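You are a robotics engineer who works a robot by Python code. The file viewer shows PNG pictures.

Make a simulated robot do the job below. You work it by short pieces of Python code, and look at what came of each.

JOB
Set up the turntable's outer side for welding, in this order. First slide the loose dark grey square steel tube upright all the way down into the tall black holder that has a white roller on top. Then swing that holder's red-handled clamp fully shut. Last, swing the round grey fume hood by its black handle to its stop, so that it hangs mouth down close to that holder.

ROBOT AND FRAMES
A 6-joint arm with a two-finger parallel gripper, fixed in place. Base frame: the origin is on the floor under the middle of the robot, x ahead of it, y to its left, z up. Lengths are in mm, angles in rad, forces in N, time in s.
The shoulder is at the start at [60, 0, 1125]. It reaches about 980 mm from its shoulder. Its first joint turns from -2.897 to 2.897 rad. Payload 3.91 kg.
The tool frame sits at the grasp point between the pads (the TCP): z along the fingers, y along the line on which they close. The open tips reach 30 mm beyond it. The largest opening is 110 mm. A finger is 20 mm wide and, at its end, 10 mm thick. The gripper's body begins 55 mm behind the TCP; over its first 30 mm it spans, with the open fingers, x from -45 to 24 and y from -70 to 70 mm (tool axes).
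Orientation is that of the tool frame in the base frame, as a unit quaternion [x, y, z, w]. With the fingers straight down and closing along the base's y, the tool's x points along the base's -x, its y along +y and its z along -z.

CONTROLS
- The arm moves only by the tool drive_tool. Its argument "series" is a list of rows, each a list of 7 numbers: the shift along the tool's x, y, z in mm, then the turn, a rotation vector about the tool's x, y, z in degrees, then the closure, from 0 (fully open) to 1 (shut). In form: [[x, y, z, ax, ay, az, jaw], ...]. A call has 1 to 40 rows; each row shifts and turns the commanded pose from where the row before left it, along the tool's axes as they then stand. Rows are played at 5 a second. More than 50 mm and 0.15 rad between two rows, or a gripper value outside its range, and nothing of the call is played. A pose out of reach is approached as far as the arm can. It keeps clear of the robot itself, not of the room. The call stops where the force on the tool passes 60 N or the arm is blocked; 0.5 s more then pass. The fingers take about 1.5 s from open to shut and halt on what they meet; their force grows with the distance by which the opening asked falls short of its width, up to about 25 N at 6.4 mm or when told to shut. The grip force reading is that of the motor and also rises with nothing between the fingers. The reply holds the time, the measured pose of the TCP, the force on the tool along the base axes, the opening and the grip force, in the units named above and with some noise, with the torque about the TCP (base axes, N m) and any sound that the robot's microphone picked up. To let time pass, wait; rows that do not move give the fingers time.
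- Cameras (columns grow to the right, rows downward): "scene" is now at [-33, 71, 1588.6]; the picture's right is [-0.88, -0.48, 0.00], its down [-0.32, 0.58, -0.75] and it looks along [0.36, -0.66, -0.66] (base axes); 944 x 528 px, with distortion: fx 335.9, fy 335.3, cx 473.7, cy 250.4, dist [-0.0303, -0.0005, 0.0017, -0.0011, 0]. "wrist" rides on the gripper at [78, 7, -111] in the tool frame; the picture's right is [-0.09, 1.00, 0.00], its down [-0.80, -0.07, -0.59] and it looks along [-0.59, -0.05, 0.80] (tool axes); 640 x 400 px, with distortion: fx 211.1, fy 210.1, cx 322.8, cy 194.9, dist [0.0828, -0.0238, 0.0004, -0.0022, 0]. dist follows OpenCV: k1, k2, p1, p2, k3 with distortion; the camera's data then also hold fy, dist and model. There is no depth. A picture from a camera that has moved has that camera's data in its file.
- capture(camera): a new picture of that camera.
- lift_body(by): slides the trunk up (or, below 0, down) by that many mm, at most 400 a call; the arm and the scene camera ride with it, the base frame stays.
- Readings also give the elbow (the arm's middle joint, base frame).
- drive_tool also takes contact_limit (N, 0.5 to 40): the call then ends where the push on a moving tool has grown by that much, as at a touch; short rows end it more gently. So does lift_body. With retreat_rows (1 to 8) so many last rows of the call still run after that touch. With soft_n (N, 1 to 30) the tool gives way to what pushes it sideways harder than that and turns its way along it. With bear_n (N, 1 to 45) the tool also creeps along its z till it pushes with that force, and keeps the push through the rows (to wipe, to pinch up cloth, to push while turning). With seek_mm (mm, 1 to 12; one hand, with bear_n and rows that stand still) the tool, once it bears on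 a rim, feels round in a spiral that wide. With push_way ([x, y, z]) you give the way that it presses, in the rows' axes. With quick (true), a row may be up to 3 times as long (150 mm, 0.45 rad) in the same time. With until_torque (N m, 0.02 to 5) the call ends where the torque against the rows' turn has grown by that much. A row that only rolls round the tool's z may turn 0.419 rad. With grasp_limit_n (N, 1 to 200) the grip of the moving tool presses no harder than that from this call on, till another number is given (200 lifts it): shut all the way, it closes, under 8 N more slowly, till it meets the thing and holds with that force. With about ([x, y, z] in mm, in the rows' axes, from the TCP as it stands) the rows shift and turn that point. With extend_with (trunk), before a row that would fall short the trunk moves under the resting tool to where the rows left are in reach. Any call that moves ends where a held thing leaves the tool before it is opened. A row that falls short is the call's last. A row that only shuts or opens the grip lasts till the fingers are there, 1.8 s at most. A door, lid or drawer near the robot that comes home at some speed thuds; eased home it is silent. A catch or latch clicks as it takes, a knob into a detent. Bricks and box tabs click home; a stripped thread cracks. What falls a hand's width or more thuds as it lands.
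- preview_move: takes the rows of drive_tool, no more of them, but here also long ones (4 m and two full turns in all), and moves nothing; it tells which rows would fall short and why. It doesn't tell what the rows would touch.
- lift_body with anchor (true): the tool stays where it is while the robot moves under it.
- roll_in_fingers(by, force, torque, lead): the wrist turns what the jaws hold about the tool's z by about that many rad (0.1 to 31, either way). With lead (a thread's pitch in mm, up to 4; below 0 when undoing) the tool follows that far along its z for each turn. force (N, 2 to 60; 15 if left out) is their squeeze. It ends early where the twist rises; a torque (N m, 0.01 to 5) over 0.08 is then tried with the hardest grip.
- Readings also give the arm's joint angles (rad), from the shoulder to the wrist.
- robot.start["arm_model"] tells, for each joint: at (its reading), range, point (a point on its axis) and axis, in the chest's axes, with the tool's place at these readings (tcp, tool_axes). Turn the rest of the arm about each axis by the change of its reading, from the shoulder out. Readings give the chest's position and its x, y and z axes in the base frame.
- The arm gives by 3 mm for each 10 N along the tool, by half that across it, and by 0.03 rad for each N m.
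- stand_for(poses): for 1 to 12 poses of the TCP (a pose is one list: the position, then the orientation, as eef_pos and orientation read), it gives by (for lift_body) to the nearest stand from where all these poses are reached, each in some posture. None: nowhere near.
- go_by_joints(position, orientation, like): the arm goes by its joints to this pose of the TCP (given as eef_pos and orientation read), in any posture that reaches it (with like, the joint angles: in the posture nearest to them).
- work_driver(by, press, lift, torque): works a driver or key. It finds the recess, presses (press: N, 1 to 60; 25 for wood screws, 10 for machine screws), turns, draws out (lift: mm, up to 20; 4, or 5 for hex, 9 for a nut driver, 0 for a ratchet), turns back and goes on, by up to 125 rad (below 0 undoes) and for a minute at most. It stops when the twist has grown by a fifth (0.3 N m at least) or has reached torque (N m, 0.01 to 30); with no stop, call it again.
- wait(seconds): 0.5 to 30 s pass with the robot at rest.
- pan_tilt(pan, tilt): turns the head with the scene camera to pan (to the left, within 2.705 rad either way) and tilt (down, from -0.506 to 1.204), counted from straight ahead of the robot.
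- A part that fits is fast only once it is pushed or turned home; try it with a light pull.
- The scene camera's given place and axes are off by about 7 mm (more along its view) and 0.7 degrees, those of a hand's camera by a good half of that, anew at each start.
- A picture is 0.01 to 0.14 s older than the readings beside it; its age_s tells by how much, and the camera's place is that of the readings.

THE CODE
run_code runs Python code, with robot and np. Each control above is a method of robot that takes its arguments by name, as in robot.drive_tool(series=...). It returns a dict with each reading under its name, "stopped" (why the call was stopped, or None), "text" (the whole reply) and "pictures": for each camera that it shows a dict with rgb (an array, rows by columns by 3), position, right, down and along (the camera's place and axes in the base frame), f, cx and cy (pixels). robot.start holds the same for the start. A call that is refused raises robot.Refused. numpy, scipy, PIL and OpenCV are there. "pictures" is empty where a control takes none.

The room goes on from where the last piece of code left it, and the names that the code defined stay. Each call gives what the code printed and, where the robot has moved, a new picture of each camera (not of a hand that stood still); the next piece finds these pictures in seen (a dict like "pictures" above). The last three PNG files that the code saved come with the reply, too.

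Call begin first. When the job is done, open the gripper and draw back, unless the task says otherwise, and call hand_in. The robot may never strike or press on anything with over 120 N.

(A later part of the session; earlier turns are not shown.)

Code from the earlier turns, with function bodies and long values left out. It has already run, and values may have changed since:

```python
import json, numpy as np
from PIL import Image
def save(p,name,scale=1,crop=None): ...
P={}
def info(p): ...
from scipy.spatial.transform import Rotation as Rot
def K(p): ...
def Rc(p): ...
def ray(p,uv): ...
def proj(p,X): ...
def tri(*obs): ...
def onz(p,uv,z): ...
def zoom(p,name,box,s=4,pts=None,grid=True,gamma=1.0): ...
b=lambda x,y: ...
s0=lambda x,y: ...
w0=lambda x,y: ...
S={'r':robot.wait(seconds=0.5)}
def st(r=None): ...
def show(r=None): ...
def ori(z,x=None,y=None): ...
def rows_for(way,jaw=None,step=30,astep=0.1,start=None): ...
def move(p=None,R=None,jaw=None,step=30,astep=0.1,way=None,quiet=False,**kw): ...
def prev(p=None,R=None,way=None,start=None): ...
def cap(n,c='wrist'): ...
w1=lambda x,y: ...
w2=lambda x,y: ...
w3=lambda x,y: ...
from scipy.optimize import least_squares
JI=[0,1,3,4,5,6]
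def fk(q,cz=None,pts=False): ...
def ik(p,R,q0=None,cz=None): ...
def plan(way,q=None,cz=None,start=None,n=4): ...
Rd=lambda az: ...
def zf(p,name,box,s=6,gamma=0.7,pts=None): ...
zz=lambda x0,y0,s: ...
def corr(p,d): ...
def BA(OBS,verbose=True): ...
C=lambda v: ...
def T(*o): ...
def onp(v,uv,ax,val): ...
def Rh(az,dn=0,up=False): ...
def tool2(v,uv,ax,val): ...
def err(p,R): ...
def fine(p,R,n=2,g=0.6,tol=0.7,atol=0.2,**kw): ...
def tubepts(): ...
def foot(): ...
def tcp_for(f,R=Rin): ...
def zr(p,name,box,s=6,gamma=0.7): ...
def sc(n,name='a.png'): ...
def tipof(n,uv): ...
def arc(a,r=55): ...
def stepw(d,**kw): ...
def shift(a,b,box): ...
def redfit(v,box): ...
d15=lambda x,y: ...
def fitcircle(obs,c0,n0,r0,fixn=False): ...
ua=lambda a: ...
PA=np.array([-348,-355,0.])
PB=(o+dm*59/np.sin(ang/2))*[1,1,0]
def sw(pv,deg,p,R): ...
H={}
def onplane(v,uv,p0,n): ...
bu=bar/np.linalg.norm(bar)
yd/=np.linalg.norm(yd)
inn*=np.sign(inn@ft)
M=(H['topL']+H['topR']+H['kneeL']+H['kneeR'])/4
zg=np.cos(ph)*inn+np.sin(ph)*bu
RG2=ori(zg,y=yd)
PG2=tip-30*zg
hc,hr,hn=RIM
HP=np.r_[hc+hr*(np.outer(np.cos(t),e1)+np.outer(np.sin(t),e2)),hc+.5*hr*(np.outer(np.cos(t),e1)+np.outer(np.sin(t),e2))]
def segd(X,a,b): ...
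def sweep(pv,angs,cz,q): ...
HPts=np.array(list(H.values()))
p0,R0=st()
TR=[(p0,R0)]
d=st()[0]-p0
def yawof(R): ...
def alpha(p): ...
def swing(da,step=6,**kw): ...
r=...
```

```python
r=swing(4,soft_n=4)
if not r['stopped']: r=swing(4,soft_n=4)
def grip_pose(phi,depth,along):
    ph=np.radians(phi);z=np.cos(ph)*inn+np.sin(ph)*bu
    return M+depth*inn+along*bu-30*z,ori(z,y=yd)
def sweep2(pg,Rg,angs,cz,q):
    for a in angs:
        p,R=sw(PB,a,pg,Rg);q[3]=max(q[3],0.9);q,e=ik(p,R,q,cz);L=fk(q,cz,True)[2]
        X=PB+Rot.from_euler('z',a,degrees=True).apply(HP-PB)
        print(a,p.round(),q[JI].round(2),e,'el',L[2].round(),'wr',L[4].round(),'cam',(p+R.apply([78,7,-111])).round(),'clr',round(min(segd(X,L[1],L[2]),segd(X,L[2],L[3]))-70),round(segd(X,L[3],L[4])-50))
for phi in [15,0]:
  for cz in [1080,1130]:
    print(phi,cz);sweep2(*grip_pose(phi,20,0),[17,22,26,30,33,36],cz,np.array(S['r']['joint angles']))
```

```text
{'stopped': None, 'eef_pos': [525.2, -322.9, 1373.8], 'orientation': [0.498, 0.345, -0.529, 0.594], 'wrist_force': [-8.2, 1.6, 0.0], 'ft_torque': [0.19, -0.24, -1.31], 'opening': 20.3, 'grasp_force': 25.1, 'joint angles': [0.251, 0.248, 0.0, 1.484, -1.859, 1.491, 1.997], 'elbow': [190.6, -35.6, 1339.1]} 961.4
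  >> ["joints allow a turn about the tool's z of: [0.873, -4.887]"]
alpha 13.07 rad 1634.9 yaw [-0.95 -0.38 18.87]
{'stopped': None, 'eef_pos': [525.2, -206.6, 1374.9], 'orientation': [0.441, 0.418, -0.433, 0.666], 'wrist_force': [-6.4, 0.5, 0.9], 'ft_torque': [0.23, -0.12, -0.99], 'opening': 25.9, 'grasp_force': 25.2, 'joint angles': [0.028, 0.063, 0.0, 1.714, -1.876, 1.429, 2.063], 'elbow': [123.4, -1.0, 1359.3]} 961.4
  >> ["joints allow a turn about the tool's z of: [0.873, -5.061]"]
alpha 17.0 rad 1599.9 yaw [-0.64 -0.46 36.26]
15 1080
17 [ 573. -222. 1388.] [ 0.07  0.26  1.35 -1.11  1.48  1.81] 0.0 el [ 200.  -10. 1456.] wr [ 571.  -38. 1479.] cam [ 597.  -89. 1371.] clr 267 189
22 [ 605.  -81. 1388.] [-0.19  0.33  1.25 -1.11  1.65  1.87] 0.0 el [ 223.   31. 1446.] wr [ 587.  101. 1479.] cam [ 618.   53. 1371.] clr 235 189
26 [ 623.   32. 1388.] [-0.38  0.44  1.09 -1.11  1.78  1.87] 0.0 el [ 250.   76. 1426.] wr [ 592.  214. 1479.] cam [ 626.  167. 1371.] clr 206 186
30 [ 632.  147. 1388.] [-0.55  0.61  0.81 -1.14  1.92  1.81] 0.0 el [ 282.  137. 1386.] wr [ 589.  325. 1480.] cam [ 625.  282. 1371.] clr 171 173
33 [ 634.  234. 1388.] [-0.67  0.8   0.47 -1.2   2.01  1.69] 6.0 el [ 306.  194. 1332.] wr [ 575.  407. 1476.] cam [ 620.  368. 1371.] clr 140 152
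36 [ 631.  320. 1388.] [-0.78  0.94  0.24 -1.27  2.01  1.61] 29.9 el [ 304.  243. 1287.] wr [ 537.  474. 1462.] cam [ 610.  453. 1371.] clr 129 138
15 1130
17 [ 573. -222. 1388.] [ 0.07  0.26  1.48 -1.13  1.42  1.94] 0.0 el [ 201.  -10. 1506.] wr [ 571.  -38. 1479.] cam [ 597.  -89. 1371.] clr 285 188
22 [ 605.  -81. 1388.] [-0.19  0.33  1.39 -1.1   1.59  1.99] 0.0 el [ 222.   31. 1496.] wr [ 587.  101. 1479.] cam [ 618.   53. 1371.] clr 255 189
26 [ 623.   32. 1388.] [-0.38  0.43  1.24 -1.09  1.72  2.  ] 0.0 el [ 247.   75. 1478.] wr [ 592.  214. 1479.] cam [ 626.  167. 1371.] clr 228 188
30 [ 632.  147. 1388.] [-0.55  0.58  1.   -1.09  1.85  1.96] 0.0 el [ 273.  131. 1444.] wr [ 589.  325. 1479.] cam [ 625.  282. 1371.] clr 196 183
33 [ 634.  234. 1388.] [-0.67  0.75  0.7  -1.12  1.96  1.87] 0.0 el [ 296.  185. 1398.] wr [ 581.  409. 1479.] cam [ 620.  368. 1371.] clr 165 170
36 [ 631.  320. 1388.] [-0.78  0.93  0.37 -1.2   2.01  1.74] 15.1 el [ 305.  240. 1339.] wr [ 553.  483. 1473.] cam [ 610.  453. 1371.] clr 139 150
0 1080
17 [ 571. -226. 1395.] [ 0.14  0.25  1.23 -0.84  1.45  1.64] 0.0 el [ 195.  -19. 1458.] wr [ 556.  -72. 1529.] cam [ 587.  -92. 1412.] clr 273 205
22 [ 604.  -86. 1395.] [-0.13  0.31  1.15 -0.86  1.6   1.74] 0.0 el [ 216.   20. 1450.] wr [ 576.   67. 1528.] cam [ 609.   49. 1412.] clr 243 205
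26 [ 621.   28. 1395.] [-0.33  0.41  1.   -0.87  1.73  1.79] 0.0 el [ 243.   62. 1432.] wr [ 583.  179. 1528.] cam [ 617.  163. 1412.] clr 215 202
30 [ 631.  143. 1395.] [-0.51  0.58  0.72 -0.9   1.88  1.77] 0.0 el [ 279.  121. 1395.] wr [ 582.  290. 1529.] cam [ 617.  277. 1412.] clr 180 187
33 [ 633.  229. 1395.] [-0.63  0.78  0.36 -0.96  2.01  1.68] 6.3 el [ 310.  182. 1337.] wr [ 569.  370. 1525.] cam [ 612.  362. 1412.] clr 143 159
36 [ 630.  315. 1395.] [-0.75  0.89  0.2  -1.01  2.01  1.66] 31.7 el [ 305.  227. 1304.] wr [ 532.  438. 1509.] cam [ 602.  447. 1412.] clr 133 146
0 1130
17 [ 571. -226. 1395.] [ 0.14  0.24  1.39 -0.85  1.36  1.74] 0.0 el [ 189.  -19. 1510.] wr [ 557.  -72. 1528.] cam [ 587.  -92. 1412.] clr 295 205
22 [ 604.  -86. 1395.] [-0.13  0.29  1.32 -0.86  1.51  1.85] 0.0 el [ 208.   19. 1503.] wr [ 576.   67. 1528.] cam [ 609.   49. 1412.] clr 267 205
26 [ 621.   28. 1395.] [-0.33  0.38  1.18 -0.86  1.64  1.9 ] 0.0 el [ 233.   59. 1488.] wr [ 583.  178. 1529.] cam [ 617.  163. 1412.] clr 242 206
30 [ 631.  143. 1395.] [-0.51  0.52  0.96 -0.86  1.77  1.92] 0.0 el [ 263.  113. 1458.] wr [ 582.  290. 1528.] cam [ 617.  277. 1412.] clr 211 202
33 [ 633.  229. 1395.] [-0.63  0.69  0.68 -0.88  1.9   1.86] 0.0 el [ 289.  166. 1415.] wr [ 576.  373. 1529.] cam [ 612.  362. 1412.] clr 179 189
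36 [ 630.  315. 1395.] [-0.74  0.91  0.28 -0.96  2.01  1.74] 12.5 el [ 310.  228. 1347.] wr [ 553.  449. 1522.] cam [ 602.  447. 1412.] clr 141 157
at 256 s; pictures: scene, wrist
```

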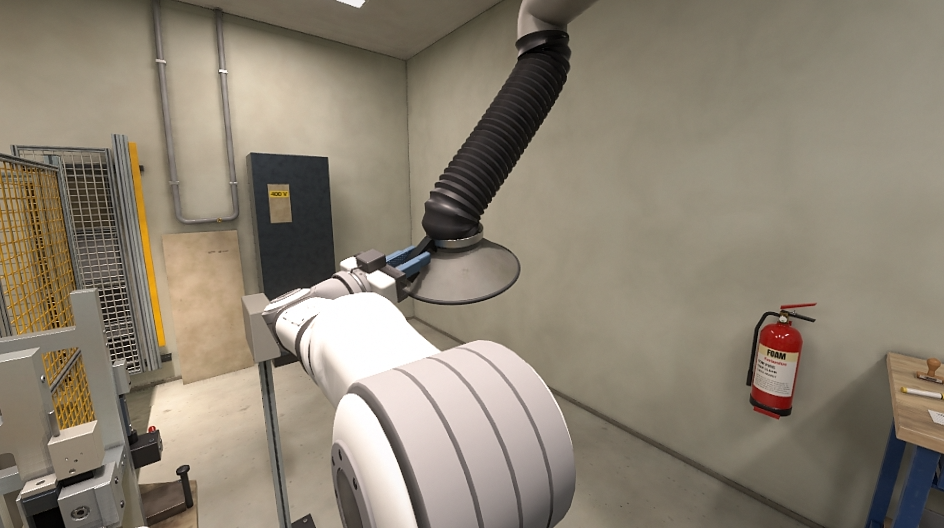

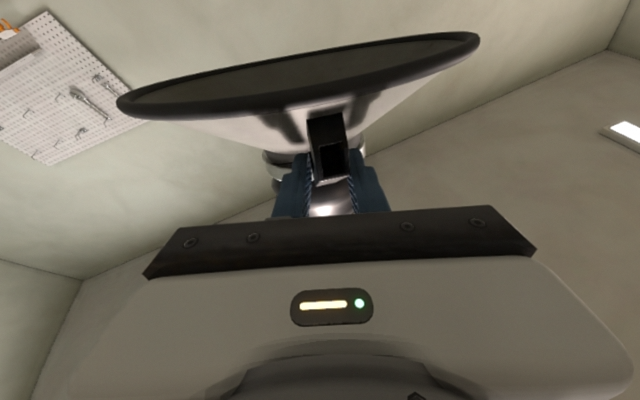

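```python
S['jaw']=0.55
r=robot.drive_tool(series=[[0,0,0,0,0,0,0.55]]*3);st(r);show()
p,R=st()
move(p-R.apply([0,0,50]),None,step=8)
p1,R1_=st()
Rn=Rot.from_euler('z',26,degrees=True)*RG2
move(p+R.apply([0,0,25])-Rn.apply([0,0,95]),Rn,step=10)
st(robot.wait(seconds=.5));cap('wH')
zoom(C('wH'),'b.png',(250,60,410,220),6,gamma=.55)
robot.pan_tilt(pan=-1.5,tilt=-0.5);cap('k2','scene');save(P['k2'],'a.png',1.5)
```

```text
{'stopped': None, 'eef_pos': [528.0, -206.9, 1373.4], 'orientation': [0.441, 0.418, -0.433, 0.666], 'wrist_force': [0.3, 0.4, 0.6], 'ft_torque': [-0.01, 0.03, 0.03], 'opening': 49.9, 'grasp_force': 0.1, 'joint angles': [0.03, 0.065, 0.0, 1.71, -1.874, 1.429, 2.061], 'elbow': [123.4, -1.0, 1359.3]} 961.4
  >> ['mean force: [-0.46, 0.24, -0.4]', "joints allow a turn about the tool's z of: [0.873, -5.061]"]
{'stopped': None, 'eef_pos': [519.4, -161.0, 1360.1], 'orientation': [0.431, 0.425, -0.424, 0.674], 'wrist_force': [-0.5, -1.1, -0.5], 'ft_torque': [-0.04, 0.01, 0.03], 'opening': 49.9, 'grasp_force': 0.2, 'joint angles': [-0.077, 0.03, 0.0, 1.789, -1.868, 1.506, 2.077], 'elbow': [111.8, 2.9, 1358.9]} 961.4
  >> ["joints allow a turn about the tool's z of: [0.873, -5.061]"]
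{'stopped': None, 'eef_pos': [533.3, -137.4, 1355.8], 'orientation': [0.479, 0.383, -0.491, 0.619], 'wrist_force': [0.1, -0.1, 0.4], 'ft_torque': [0.01, -0.01, 0.0], 'opening': 49.9, 'grasp_force': 0.1, 'joint angles': [-0.129, 0.175, 0.0, 1.616, -1.791, 1.744, 1.977], 'elbow': [166.5, 15.5, 1349.5]} 961.4
  >> ["joints allow a turn about the tool's z of: [0.873, -4.887]"]
at 262 s; pictures: scene, wrist, b.png, a.png
```

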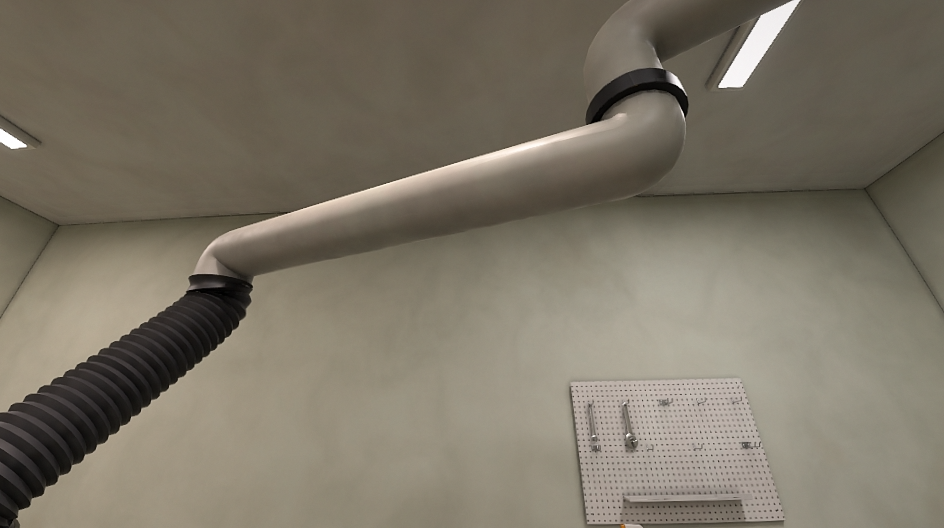

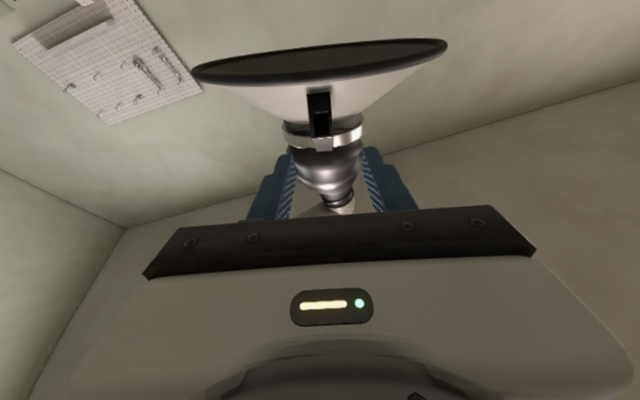

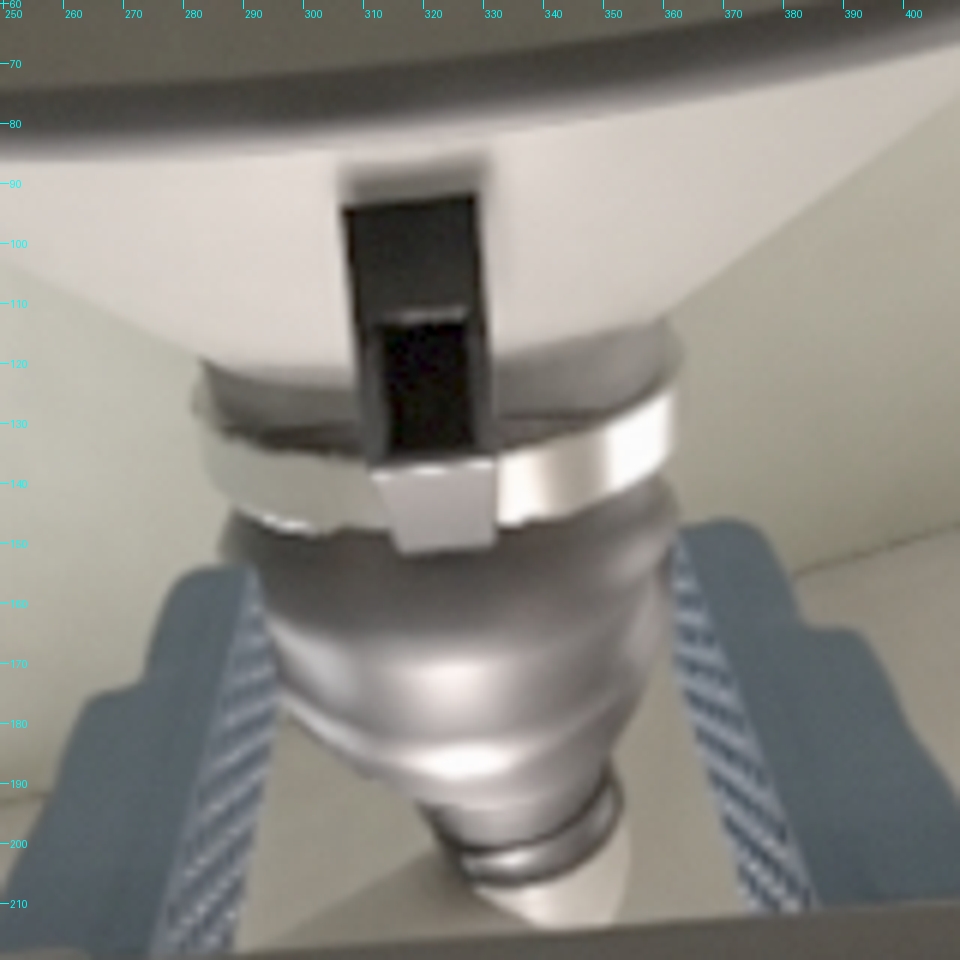

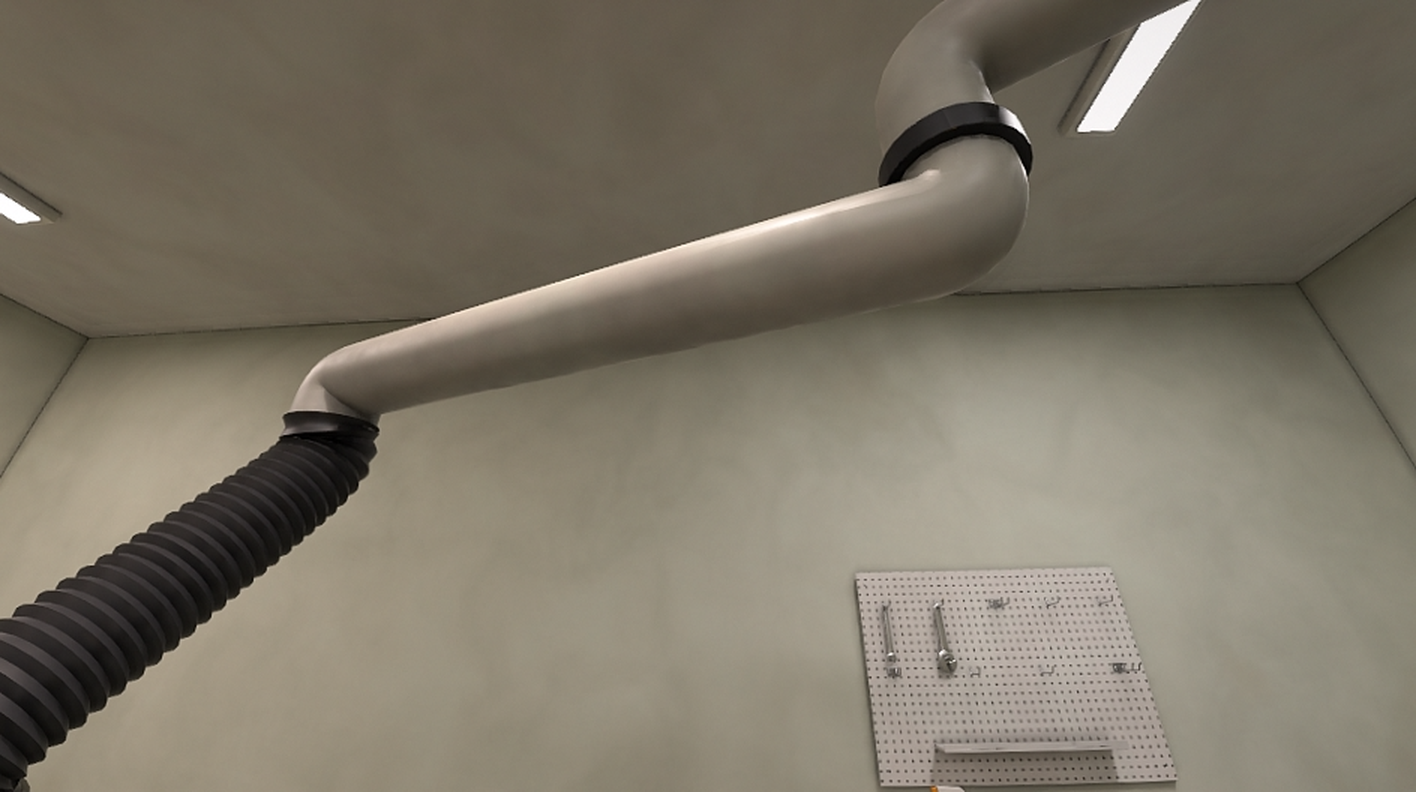

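```python
def ringpos(v,pts):
    X=np.array([onz(P[v],d15(*q),1889.4)[:2] for q in pts])
    s=least_squares(lambda c:np.linalg.norm(X-c,axis=1)-59.1,X.mean(0)+[-15,-30]);return s.x.round(1),s.fun.round(1)
c,e=ringpos('k2',[(885,184),(900,158),(935,133),(975,121),(1010,126),(1031,150),(1031,175)]);print(c,e)
print('rear turn',np.degrees(np.arctan2(*(c-PB[:2])[::-1])-np.arctan2(*(PA-PB)[:2][::-1])))
hz=zz(250,60,6)
names=['footL','footR','kneeL','kneeR','topL','topR']
def hpose(v,uvs,x0):
    def f(x):
        X=Rot.from_euler('z',x[2],degrees=True).apply(np.array([H[n] for n in names])-M)+[x[0],x[1],M[2]+x[3]]
        return np.r_[(proj(C(v),X)-uvs).ravel(),x[3]/2]
    s=least_squares(f,x0);print(s.x.round(1),s.fun.round(1));return s.x
xD=hpose('wD',np.array([hz(*q) for q in[(373,236),(525,222),(402,513),(535,503),(427,583),(527,573)]]),[M[0],M[1],0,0])
xH=hpose('wH',np.array([hz(*q) for q in[(341,207),(477,193),(370,472),(497,461),(397,553),(497,543)]]),[525,-220,26,0])
PA2=np.array([c[0],c[1],0.]);print(np.linalg.norm(xH[:2]-c),np.linalg.norm((M-PA)[:2]),np.degrees(np.arctan2(*(xH[:2]-c)[::-1])),np.degrees(np.arctan2(*(M-PA)[:2][::-1])))
```

```text
[-258.5 -231.2] [ 0.8  1.5  0.2 -0.1 -0.9 -0.4  2.9]
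rear turn 9.925960709837522
[ 3.706e+02 -6.775e+02  1.000e-01 -1.100e+00] [ 0.3  0.2 -0.4  0.   0.2  0.5 -0.1 -0.3  0.  -0.1  0.  -0.4 -0.5]
[ 526.1 -220.5   24.9   -1.5] [-0.1  0.4  0.2  0.1  0.3  0.4 -0.3 -0.4  0.4 -0.  -0.4 -0.5 -0.7]
784.6738742813122 786.338518069667 0.7782760949566769 -24.232894903098693
at 262 s; pictures: none, as the robot has not moved
```

```python
Z25=Rot.from_euler('z',24.9,degrees=True);M2=np.array([xH[0],xH[1],M[2]+xH[3]])
def grip2(phi,depth,along):
    p,R=grip_pose(phi,depth,along);return M2+Z25.apply(p-M),Z25*R
HP2=M2+Z25.apply(HP-M);hc2=M2+Z25.apply(hc-M)
def sweep3(pg,Rg,angs,cz,q):
    for a in angs:
        p,R=sw(PA2,a,pg,Rg);q[3]=max(q[3],0.9);q,e=ik(p,R,q,cz);L=fk(q,cz,True)[2]
        X=PA2+Rot.from_euler('z',a,degrees=True).apply(HP2-PA2)
        print(a,p.round(),q[JI].round(2),e,'el',L[2].round(),'wr',L[4].round(),'cam',(p+R.apply([78,7,-111])).round(),'hood',sw(PA2,a,hc2,Rg)[0].round()[:2],'clr',round(min(segd(X,L[1],L[2]),segd(X,L[2],L[3]))-70),round(segd(X,L[3],L[4])-50))
for phi in [0,-20]:
  for cz in [961,1060]:
    print(phi,cz);sweep3(*grip2(phi,20,0),[0,10,20,25,30,35,40,45],cz,np.array(S['r']['joint angles']))
```

```text
0 961
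0 [ 524. -213. 1393.] [ 0.14  0.18  1.   -0.78  1.57  1.32] 0.0 el [ 166.  -15. 1348.] wr [ 488.  -62. 1527.] cam [ 522.  -78. 1410.] hood [ 540. -323.] clr 241 204
10 [ 509.  -78. 1393.] [-0.17  0.06  1.14 -0.83  1.64  1.43] 0.0 el [ 121.   10. 1358.] wr [ 448.   65. 1527.] cam [ 484.   55. 1410.] hood [ 544. -183.] clr 227 202
20 [ 471.   53. 1393.] [-0.51  0.01  1.2  -0.88  1.76  1.54] 0.0 el [  96.   20. 1361.] wr [ 386.  183. 1527.] cam [ 423.  179. 1410.] hood [523. -44.] clr 204 196
25 [ 443.  116. 1393.] [-0.69  0.01  1.2  -0.9   1.82  1.6 ] 0.0 el [  91.   26. 1361.] wr [ 347.  238. 1527.] cam [ 385.  237. 1410.] hood [504.  23.] clr 189 190
30 [ 410.  176. 1393.] [-0.87  0.02  1.19 -0.91  1.89  1.65] 0.0 el [  90.   35. 1360.] wr [ 304.  289. 1527.] cam [ 341.  292. 1410.] hood [479.  89.] clr 174 182
35 [ 372.  233. 1393.] [-1.04  0.05  1.15 -0.93  1.96  1.7 ] 0.0 el [  89.   50. 1359.] wr [ 257.  336. 1527.] cam [ 294.  342. 1410.] hood [448. 152.] clr 160 172
40 [ 330.  286. 1393.] [-1.2   0.09  1.11 -0.94  2.01  1.74] 1.8 el [  86.   68. 1356.] wr [ 205.  377. 1526.] cam [ 242.  388. 1410.] hood [412. 212.] clr 146 163
45 [ 282.  335. 1393.] [-1.36  0.12  1.09 -0.94  2.01  1.78] 12.1 el [  78.   82. 1354.] wr [ 148.  406. 1521.] cam [ 186.  429. 1410.] hood [371. 269.] clr 136 154
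0 1060
0 [ 524. -213. 1393.] [ 0.14  0.08  1.4  -0.81  1.35  1.54] 0.0 el [ 127.  -10. 1456.] wr [ 489.  -62. 1527.] cam [ 522.  -78. 1410.] hood [ 540. -323.] clr 290 206
10 [ 509.  -78. 1393.] [-0.17 -0.03  1.52 -0.84  1.44  1.64] 0.0 el [  87.    4. 1461.] wr [ 448.   65. 1527.] cam [ 484.   55. 1410.] hood [ 544. -183.] clr 275 205
20 [ 471.   53. 1393.] [-0.51 -0.08  1.57 -0.86  1.57  1.76] 0.0 el [  67.    4. 1462.] wr [ 386.  183. 1527.] cam [ 423.  179. 1410.] hood [523. -44.] clr 251 205
25 [ 443.  116. 1393.] [-0.69 -0.08  1.57 -0.86  1.64  1.82] 0.0 el [  65.    4. 1462.] wr [ 347.  238. 1527.] cam [ 385.  237. 1410.] hood [504.  23.] clr 238 205
30 [ 410.  176. 1393.] [-0.87 -0.06  1.56 -0.86  1.71  1.88] 0.0 el [  68.    9. 1462.] wr [ 304.  289. 1527.] cam [ 341.  292. 1410.] hood [479.  89.] clr 225 204
35 [ 372.  233. 1393.] [-1.04 -0.04  1.53 -0.86  1.77  1.93] 0.0 el [  72.   20. 1461.] wr [ 257.  336. 1527.] cam [ 294.  342. 1410.] hood [448. 152.] clr 212 203
40 [ 330.  286. 1393.] [-1.2   0.    1.49 -0.85  1.83  1.98] 0.0 el [  74.   37. 1460.] wr [ 205.  379. 1527.] cam [ 242.  388. 1410.] hood [412. 212.] clr 197 200
45 [ 282.  335. 1393.] [-1.36  0.06  1.42 -0.85  1.88  2.02] 0.0 el [  73.   60. 1457.] wr [ 151.  417. 1527.] cam [ 186.  429. 1410.] hood [371. 269.] clr 185 196
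-20 961
0 [ 523. -221. 1399.] [ 0.29  0.32  0.63 -0.4   1.81  1.12] 0.0 el [ 214.  -47. 1329.] wr [ 480. -127. 1576.] cam [ 512. -101. 1461.] hood [ 540. -323.] clr 200 199
10 [ 510.  -86. 1399.] [ 0.    0.14  0.88 -0.44  1.78  1.25] 0.0 el [ 154.   -0. 1352.] wr [ 451.   -0. 1576.] cam [ 478.   31. 1461.] hood [ 544. -183.] clr 205 204
20 [ 473.   45. 1399.] [-0.34  0.05  1.   -0.49  1.82  1.38] 0.0 el [ 116.   19. 1359.] wr [ 400.  120. 1576.] cam [ 421.  155. 1461.] hood [523. -44.] clr 193 198
25 [ 446.  108. 1399.] [-0.52  0.03  1.02 -0.52  1.86  1.46] 0.0 el [ 105.   25. 1360.] wr [ 367.  176. 1576.] cam [ 385.  213. 1461.] hood [504.  23.] clr 184 193
30 [ 414.  168. 1399.] [-0.7   0.03  1.02 -0.55  1.9   1.54] 0.0 el [  99.   33. 1360.] wr [ 330.  229. 1576.] cam [ 344.  267. 1461.] hood [479.  89.] clr 172 185
35 [ 376.  225. 1399.] [-0.89  0.05  1.   -0.57  1.94  1.61] 0.0 el [  96.   44. 1359.] wr [ 287.  278. 1576.] cam [ 298.  318. 1461.] hood [448. 152.] clr 159 177
40 [ 334.  279. 1399.] [-1.06  0.08  0.96 -0.59  1.99  1.68] 0.0 el [  94.   61. 1357.] wr [ 241.  324. 1576.] cam [ 248.  364. 1461.] hood [412. 212.] clr 146 166
45 [ 287.  329. 1399.] [-1.23  0.11  0.93 -0.6   2.01  1.74] 4.9 el [  88.   77. 1354.] wr [ 188.  361. 1573.] cam [ 194.  406. 1461.] hood [371. 269.] clr 135 158
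-20 1060
0 [ 523. -221. 1399.] [ 0.29  0.13  1.2  -0.4   1.45  1.27] 0.0 el [ 145.  -26. 1452.] wr [ 480. -127. 1576.] cam [ 512. -101. 1461.] hood [ 540. -323.] clr 277 225
10 [ 510.  -86. 1399.] [ 0.   -0.    1.36 -0.43  1.48  1.38] 0.0 el [  98.   -0. 1460.] wr [ 451.   -0. 1576.] cam [ 478.   31. 1461.] hood [ 544. -183.] clr 271 225
20 [ 473.   45. 1399.] [-0.34 -0.08  1.44 -0.48  1.54  1.53] 0.0 el [  66.    2. 1462.] wr [ 400.  119. 1576.] cam [ 421.  155. 1461.] hood [523. -44.] clr 256 225
25 [ 446.  108. 1399.] [-0.52 -0.1   1.46 -0.5   1.58  1.61] 0.0 el [  60.   -0. 1462.] wr [ 367.  176. 1576.] cam [ 385.  213. 1461.] hood [504.  23.] clr 246 225
30 [ 414.  168. 1399.] [-0.7  -0.1   1.46 -0.52  1.63  1.7 ] 0.0 el [ 5.900e+01 -1.000e+00  1.462e+03] wr [ 329.  229. 1576.] cam [ 344.  267. 1461.] hood [479.  89.] clr 235 224
35 [ 376.  225. 1399.] [-0.89 -0.08  1.44 -0.53  1.68  1.78] 0.0 el [  63.    4. 1462.] wr [ 287.  278. 1576.] cam [ 298.  318. 1461.] hood [448. 152.] clr 221 222
40 [ 334.  279. 1399.] [-1.06 -0.05  1.41 -0.54  1.72  1.85] 0.0 el [  68.   15. 1462.] wr [ 241.  324. 1576.] cam [ 248.  364. 1461.] hood [412. 212.] clr 208 218
45 [ 287.  329. 1399.] [-1.23 -0.01  1.36 -0.54  1.76  1.92] 0.0 el [  72.   32. 1460.] wr [ 190.  365. 1576.] cam [ 194.  406. 1461.] hood [371. 269.] clr 198 213
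at 262 s; pictures: none, as the robot has not moved
```

```python
robot.pan_tilt(pan=-0.3,tilt=0.3)
p,R=st();move(p-R.apply([0,0,20])+[0,0,20],None)
r=robot.lift_body(by=70);st(r)
pg3,Rg3=grip2(-10,20.5,-2);z3=Rg3.apply([0,0,1]);print(pg3,z3)
way=[(pg3-80*z3,Rg3),(pg3-45*z3,Rg3)]
plan(way,n=8);prev(way=way)
move(way=way,step=15,astep=0.07);fine(pg3-45*z3,Rg3)
cap('wI');HP3=M2+Z25.apply(HPts-M)
zoom(C('wI'),'a.png',(250,60,410,220),6,gamma=.55,pts=HP3)
```

```text
{'stopped': None, 'eef_pos': [531.8, -120.2, 1371.0], 'orientation': [0.479, 0.383, -0.492, 0.618], 'wrist_force': [-0.5, -0.2, -0.3], 'ft_torque': [-0.03, -0.03, -0.03], 'opening': 49.9, 'grasp_force': 0.0, 'joint angles': [-0.168, 0.173, 0.0, 1.574, -1.792, 1.77, 1.927], 'elbow': [161.9, 16.9, 1349.3]} 961.5
  >> ["joints allow a turn about the tool's z of: [1.047, -4.887]"]
[ 524.10206167 -216.04252436 1394.77842331] [ 0.19418307 -0.60856244 -0.76937942]
[ 508.56741625 -167.35752885 1456.32877672] q [ 0.104  0.138  0.993 -0.628  1.667  1.328] err 0.0 elbow [ 152.  -10. 1422.] wrist [ 469.  -43. 1614.]
[ 515.36382362 -188.65721438 1429.4004971 ] q [ 0.152  0.123  1.094 -0.609  1.57   1.342] err 0.0 elbow [ 146.  -13. 1424.] wrist [ 476.  -64. 1587.]
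every row is in reach
{'stopped': None, 'eef_pos': [514.5, -189.0, 1428.2], 'orientation': [0.676, 0.653, -0.152, 0.305], 'wrist_force': [0.0, 0.0, -1.0], 'ft_torque': [-0.02, 0.02, -0.01], 'opening': 49.9, 'grasp_force': 0.0, 'joint angles': [0.154, 0.122, 0.0, 1.1, -0.613, 1.566, 1.342], 'elbow': [142.6, -16.1, 1424.5]} 1031.0
  >> ["joints allow a turn about the tool's z of: [1.571, -4.189]"]
err (array([ 0.5,  0.1, -0. ]), array([ 0.16, -0.04,  0.1 ]))
at 271 s; pictures: scene, wrist, a.png
```

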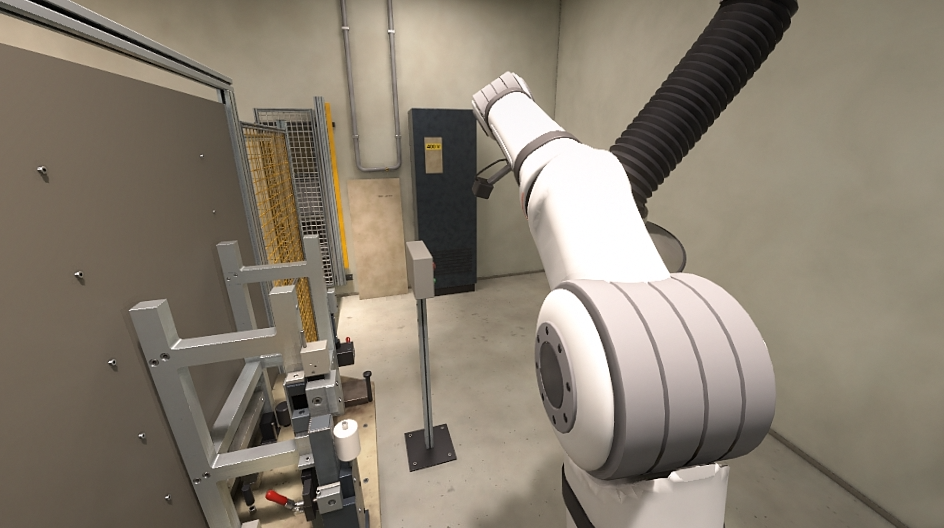

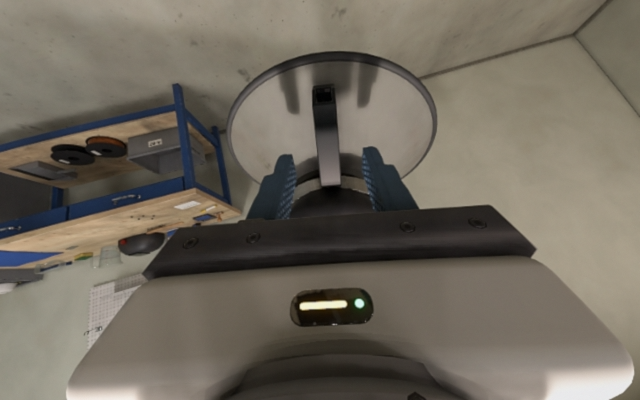

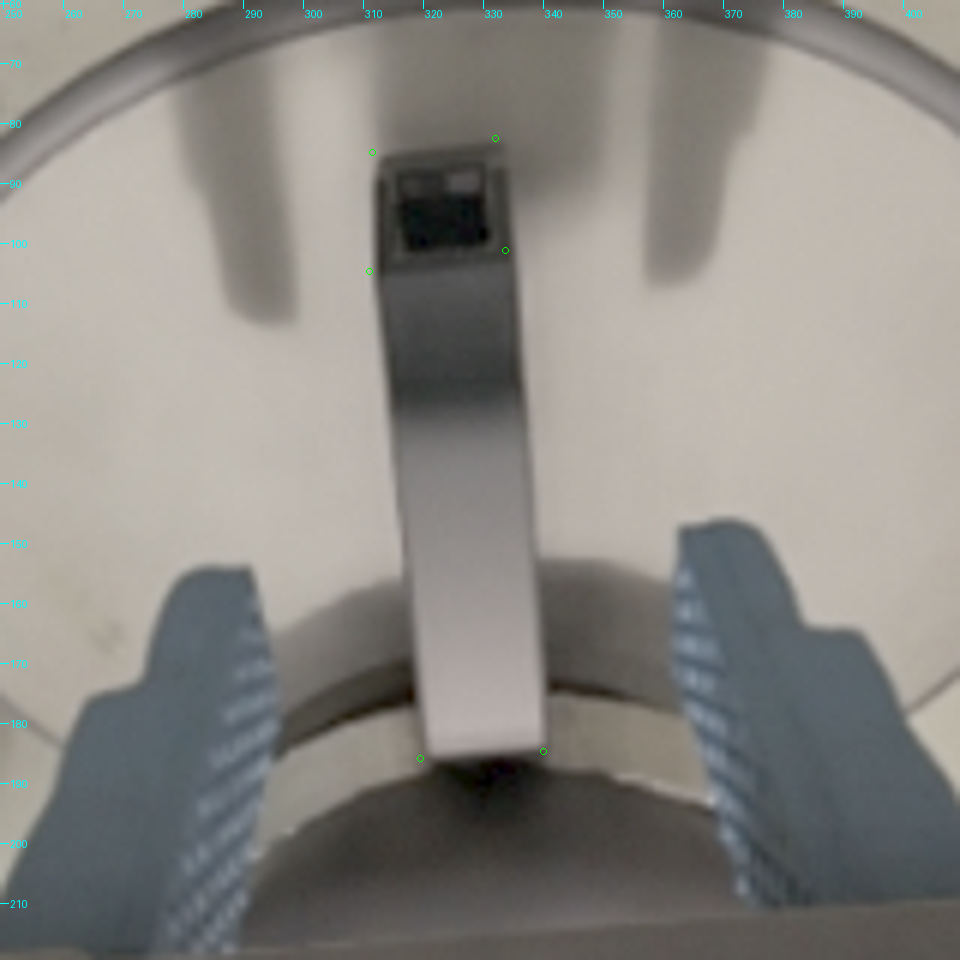

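```python
pg3=pg3+Rg3.apply([0,0.8,0])
move(pg3,Rg3,step=5,contact_limit=4);fine(pg3,Rg3,contact_limit=4)
S['jaw']=1.0
r=robot.drive_tool(series=[[0,0,0,0,0,0,1]]*3);st(r);show()
pS,RS=st();cap('wJ')
def beta(p): 
    a=(p-PA2)[:2];b_=(pS-PA2)[:2];return np.degrees(np.arctan2(a[1],a[0])-np.arctan2(b_[1],b_[0]))
def swing2(b1,step=5,**kw):
    b0=beta(st()[0]);n=max(1,int(abs(b1-b0)/1.0))
    r=move(way=[sw(PA2,b0+(b1-b0)*(i+1)/n,pS,RS) for i in range(n)],step=step,quiet=True,**kw)
    p,R=st();b=beta(p);F=np.array(r['wrist_force']);u=(p-PA2)*[1,1,0];rad=np.linalg.norm(u);u/=rad
    print('beta',b.round(2),'p',p,'rad',rad.round(1),'Ft',(F@np.cross([0,0,1],u)).round(1),'Fr',(F@u).round(1),'Fz',F[2],'T',r['ft_torque'],'open',r['opening'],r['stopped'],[l for l in r['text'].split('\n') if 'heard' in l or 'reach' in l]);return r
for b1 in [3,8,13,18]:
    r=swing2(b1,contact_limit=10)
    if r['stopped'] or np.linalg.norm(r['wrist_force'])>14:break
```

```text
{'stopped': None, 'eef_pos': [525.0, -217.0, 1394.9], 'orientation': [0.676, 0.653, -0.152, 0.305], 'wrist_force': [-0.3, -0.3, -0.5], 'ft_torque': [0.01, 0.01, 0.0], 'opening': 49.9, 'grasp_force': 0.1, 'joint angles': [0.211, 0.12, 0.0, 1.197, -0.597, 1.456, 1.353], 'elbow': [143.6, -18.2, 1425.2]} 1031.0
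  >> ["joints allow a turn about the tool's z of: [1.571, -4.363]"]
err (array([ 0.4,  0.8, -0.5]), array([0.24, 0.03, 0.08]))
{'stopped': None, 'eef_pos': [525.8, -217.2, 1395.8], 'orientation': [0.676, 0.654, -0.146, 0.305], 'wrist_force': [-1.6, 0.7, -0.1], 'ft_torque': [-0.01, -0.2, 0.19], 'opening': 19.0, 'grasp_force': 25.3, 'joint angles': [0.213, 0.119, 0.0, 1.199, -0.586, 1.449, 1.349], 'elbow': [141.7, -17.5, 1425.8]} 1031.0
  >> ['mean force: [-0.84, 0.07, -0.07]', "joints allow a turn about the tool's z of: [1.571, -4.363]"]
beta 3.07 p [ 522.9 -175.3 1394.8] rad 783.4 Ft -2.2 Fr -0.4 Fz 1.0 T [-0.16, -0.27, 0.35] open 19.0 None []
beta 7.9 p [ 515.7 -109.6 1393.9] rad 783.7 Ft -2.4 Fr -5.9 Fz 0.1 T [-0.08, -0.33, 0.24] open 18.8 None []
beta 8.85 p [ 512.9  -96.9 1395.6] rad 783.0 Ft 0.7 Fr -3.1 Fz 0.4 T [0.08, 0.05, 0.14] open 18.9 stopped in row 5: the force on the tool changed by as much as was asked; the commanded pose now lies on the row's line, as far along as the tool got []
at 283 s; pictures: scene, wrist
```

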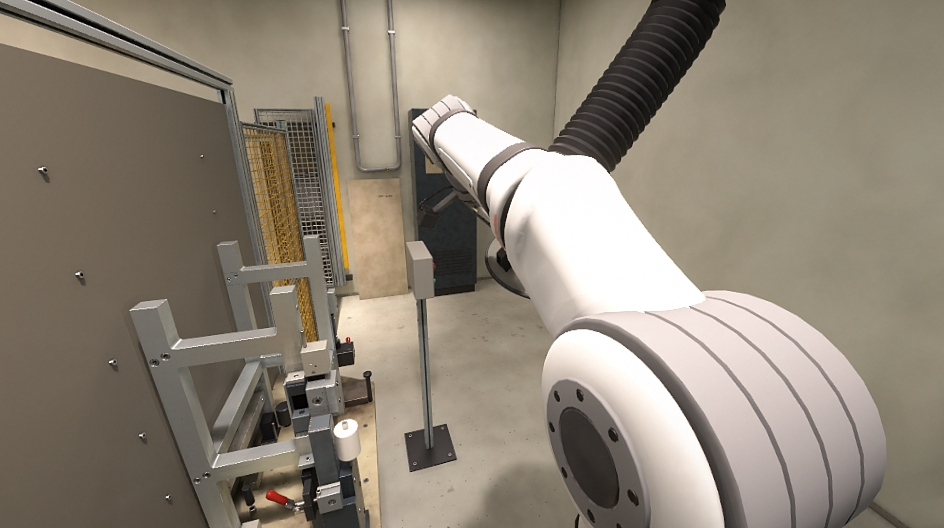

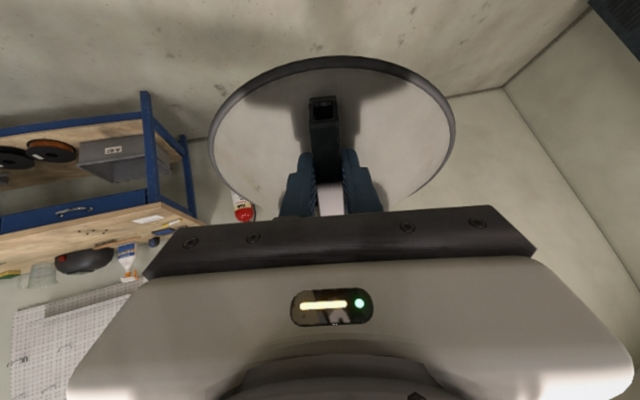

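```python
def swing3(db,step=4,**kw):
    p,R=st();F=np.array(S['r']['wrist_force']);u=(p-PA2)*[1,1,0];u/=np.linalg.norm(u)
    dr=np.clip(0.3*(F@u+2.5),-2,2);dz=np.clip(0.25*F[2],-1.5,1.5)
    n=max(1,int(abs(db)/0.75));b0=beta(p)
    r=move(way=[(sw(PA2,db*(i+1)/n,p+(u*dr+[0,0,dz])*(i+1)/n,R)[0],sw(PA2,b0+db*(i+1)/n,pS,RS)[1]) for i in range(n)],step=step,quiet=True,**kw)
    p,R=st();b=beta(p);F=np.array(r['wrist_force']);u=(p-PA2)*[1,1,0];rad=np.linalg.norm(u);u/=rad
    r['Ft']=F@np.cross([0,0,1],u)
    print('beta',b.round(2),'p',p,'rad',rad.round(1),'Ft',r['Ft'].round(1),'Fr',(F@u).round(1),'Fz',F[2],'T',r['ft_torque'],'open',r['opening'],(r['stopped'] or '')[:40],[l for l in r['text'].split('\n') if 'heard' in l or 'reach' in l]);return r
for i in range(4):
    r=swing3(3,contact_limit=14)
    if r['stopped'] or np.linalg.norm(r['wrist_force'])>14:break
```

```text
beta 11.66 p [ 504.8  -59.4 1395.3] rad 782.4 Ft -2.8 Fr -7.0 Fz 0.3 T [-0.16, -0.31, 0.32] open 18.9  []
beta 14.72 p [ 495.6  -18.6 1395.1] rad 783.5 Ft -2.8 Fr -6.3 Fz -0.5 T [-0.1, -0.28, 0.28] open 18.9  []
beta 17.65 p [ 482.1   19.1 1395.2] rad 781.8 Ft -2.0 Fr -5.2 Fz -0.9 T [-0.12, -0.36, 0.29] open 18.9  []
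beta 20.71 p [ 467.9   58.3 1395.3] rad 782.0 Ft -2.5 Fr -3.2 Fz -0.3 T [-0.1, -0.32, 0.25] open 18.9  []
at 295 s; pictures: scene, wrist
```

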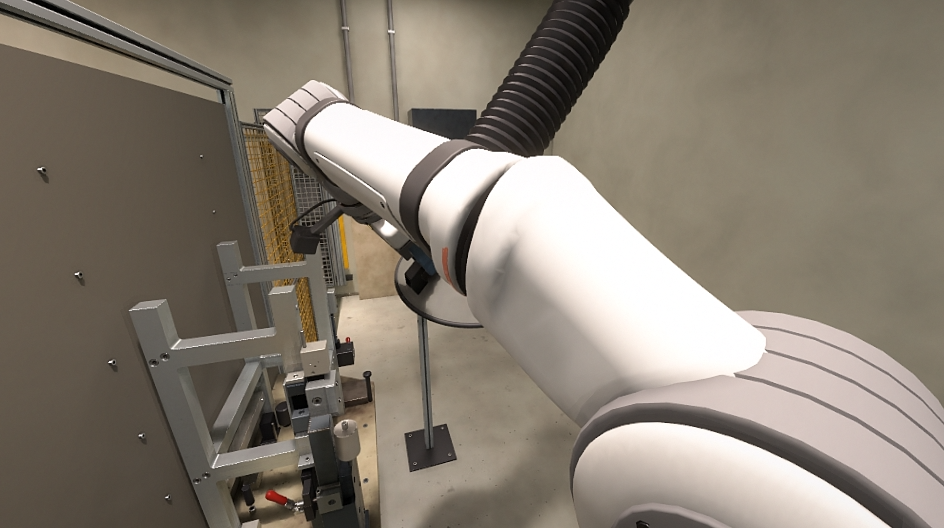

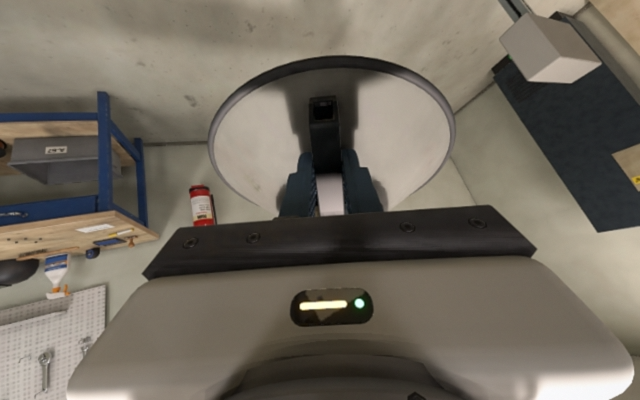

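```python
for i in range(5):
    r=swing3(3,contact_limit=12)
    if r['stopped'] or np.linalg.norm(r['wrist_force'])>14:break
```

```text
beta 23.63 p [ 451.7   94.7 1395.6] rad 781.4 Ft -2.6 Fr -6.5 Fz -0.3 T [-0.11, -0.35, 0.31] open 18.9  []
beta 26.69 p [ 435.1  133.2 1395. ] rad 783.5 Ft -2.4 Fr 0.3 Fz 0.4 T [-0.06, -0.37, 0.41] open 18.9  []
beta 29.75 p [ 413.7  169.1 1396.3] rad 782.4 Ft -1.1 Fr -6.0 Fz 0.0 T [-0.08, -0.31, 0.27] open 18.9  []
beta 32.69 p [ 391.4  202.4 1395.7] rad 781.3 Ft -2.4 Fr -7.6 Fz -5.0 T [-0.08, -0.4, 0.17] open 19.2  []
beta 35.76 p [ 366.6  236.2 1394.9] rad 780.5 Ft -3.4 Fr 2.0 Fz 0.0 T [-0.1, -0.33, 0.24] open 18.9  []
at 309 s; pictures: scene, wrist
```

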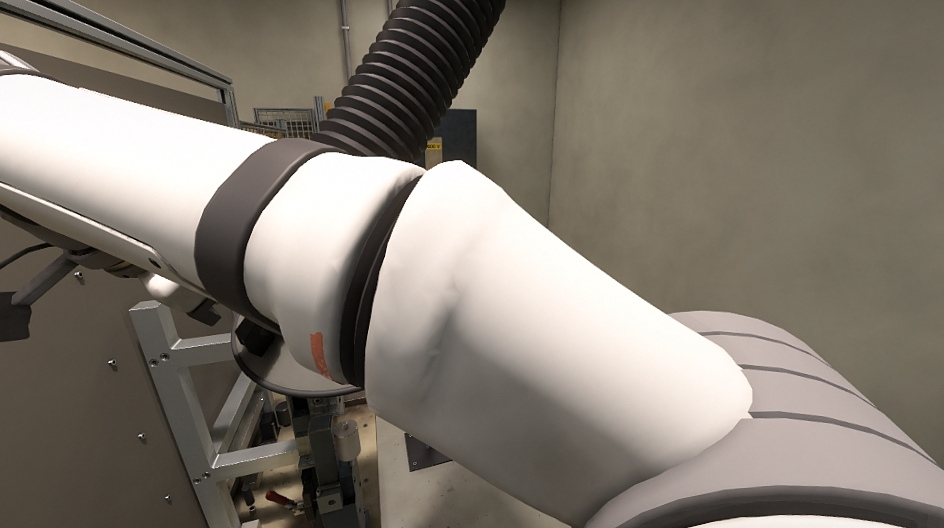

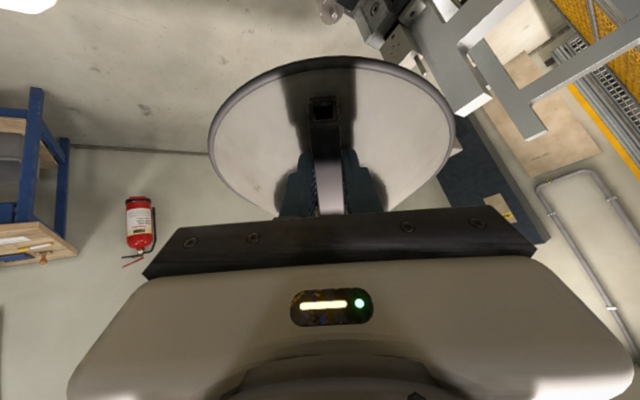

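```python
print('fence floor',[onz(P['a'],q,0)[:2] for q in[(440,497),(452,487),(437,513),(415,525)]])
print('fence floor e',[onz(P['e'],q,0)[:2] for q in[(396,470),(408,458),(405,489),(378,525)]])
print('fence floor s3',[onz(P['g1'],q,0)[:2] for q in[]])
sweep3(pS,RS,[36,40,44,48,52,56,60],1031,np.array(S['r']['joint angles']))
robot.pan_tilt(pan=1.15,tilt=0.25);cap('k3','scene')
```

```text
fence floor [array([269.4, 489.5]), array([321.5, 465.7]), array([219.7, 471.2]), array([148.2, 523.2])]
fence floor e [array([277. , 501.1]), array([324.5, 462.7]), array([217.2, 449.5]), array([ 95.5, 522.4])]
fence floor s3 []
36 [ 368.  241. 1396.] [-1.   -0.03  1.37 -0.71  1.78  1.82] 0.0 el [  73.   20. 1432.] wr [ 261.  317. 1554.] cam [ 285.  341. 1436.] hood [441. 164.] clr 200 205
40 [ 333.  284. 1396.] [-1.14 -0.    1.34 -0.71  1.83  1.87] 0.0 el [  75.   33. 1431.] wr [ 222.  352. 1554.] cam [ 244.  378. 1436.] hood [412. 212.] clr 191 200
44 [ 296.  324. 1396.] [-1.27  0.04  1.3  -0.72  1.87  1.91] 0.0 el [  75.   49. 1430.] wr [ 180.  384. 1554.] cam [ 201.  411. 1436.] hood [380. 258.] clr 181 195
48 [ 256.  361. 1396.] [-1.39  0.08  1.24 -0.72  1.9   1.94] 0.0 el [  73.   69. 1427.] wr [ 136.  413. 1554.] cam [ 155.  442. 1436.] hood [344. 301.] clr 171 189
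52 [ 213.  395. 1396.] [-1.5   0.14  1.17 -0.72  1.94  1.96] 0.0 el [  66.   92. 1422.] wr [  90.  439. 1554.] cam [ 107.  469. 1436.] hood [305. 342.] clr 162 182
56 [ 168.  427. 1396.] [-1.61  0.2   1.09 -0.72  1.98  1.98] 0.0 el [  56.  117. 1416.] wr [  43.  462. 1554.] cam [  57.  493. 1436.] hood [264. 380.] clr 151 174
60 [ 122.  455. 1396.] [-1.71  0.27  1.   -0.73  2.01  1.99] 2.0 el [  41.  140. 1407.] wr [  -6.  479. 1553.] cam [   6.  513. 1436.] hood [220. 414.] clr 141 166
at 311 s; pictures: scene, wrist
```

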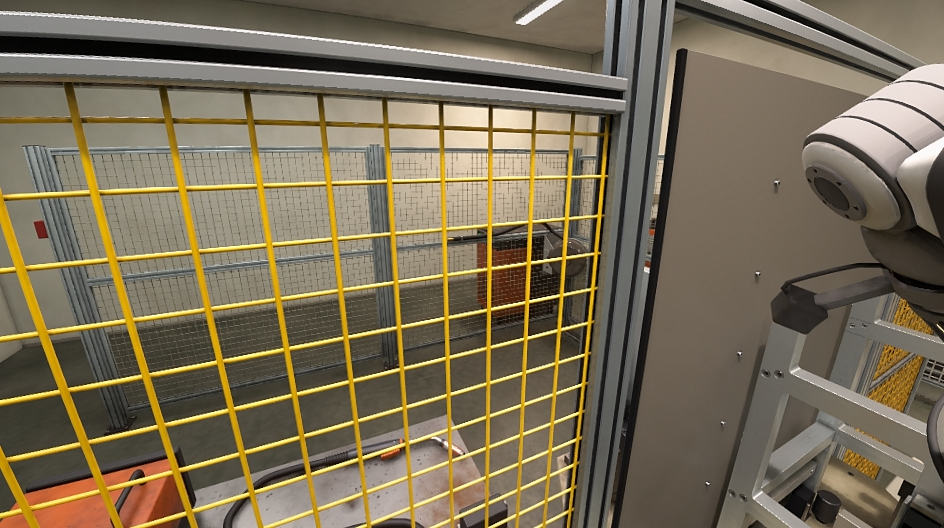

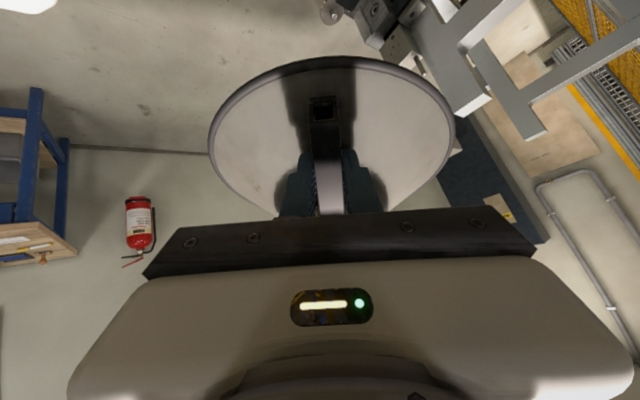

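```python
robot.pan_tilt(pan=0.6,tilt=0.3)
for i in range(5):
    r=swing3(2,contact_limit=12)
    if r['stopped'] or np.linalg.norm(r['wrist_force'])>14:break
```

```text
beta 37.82 p [ 350.2  259.  1396.7] rad 781.5 Ft -1.7 Fr -1.7 Fz -1.9 T [0.03, -0.08, 0.29] open 18.9  []
beta 39.67 p [ 333.7  278.1 1395.6] rad 781.1 Ft -2.6 Fr -3.8 Fz -5.5 T [0.17, -0.28, 0.24] open 18.9  []
beta 41.69 p [ 315.7  298.8 1394.8] rad 781.4 Ft -3.4 Fr -4.0 Fz 0.3 T [0.14, -0.23, 0.34] open 18.9  []
beta 43.73 p [ 296.3  318.9 1395.7] rad 781.3 Ft -1.6 Fr -3.2 Fz -0.1 T [0.2, -0.3, 0.38] open 18.9  []
beta 45.65 p [ 277.   336.6 1394.8] rad 780.5 Ft -3.4 Fr -2.4 Fz -0.3 T [0.14, -0.16, 0.2] open 18.9  []
at 323 s; pictures: scene, wrist
```

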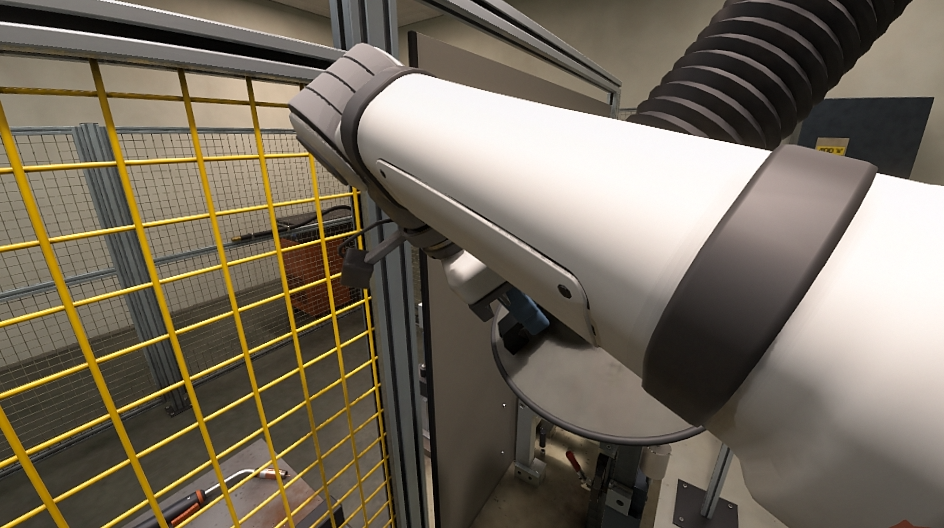

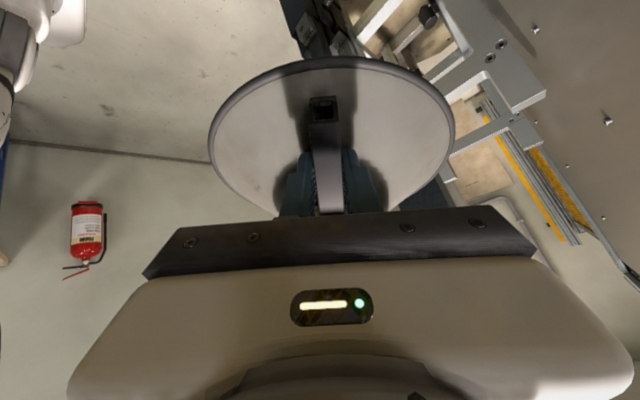

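```python
cap('k4','scene')
zoom(P['a'],'a.png',(130,0,370,200),5);zoom(P['k3'],'b.png',(450,80,690,280),5);zoom(P['k4'],'c.png',(200,40,440,300),4)
```

```text
at 323 s; pictures: a.png, b.png, c.png
```

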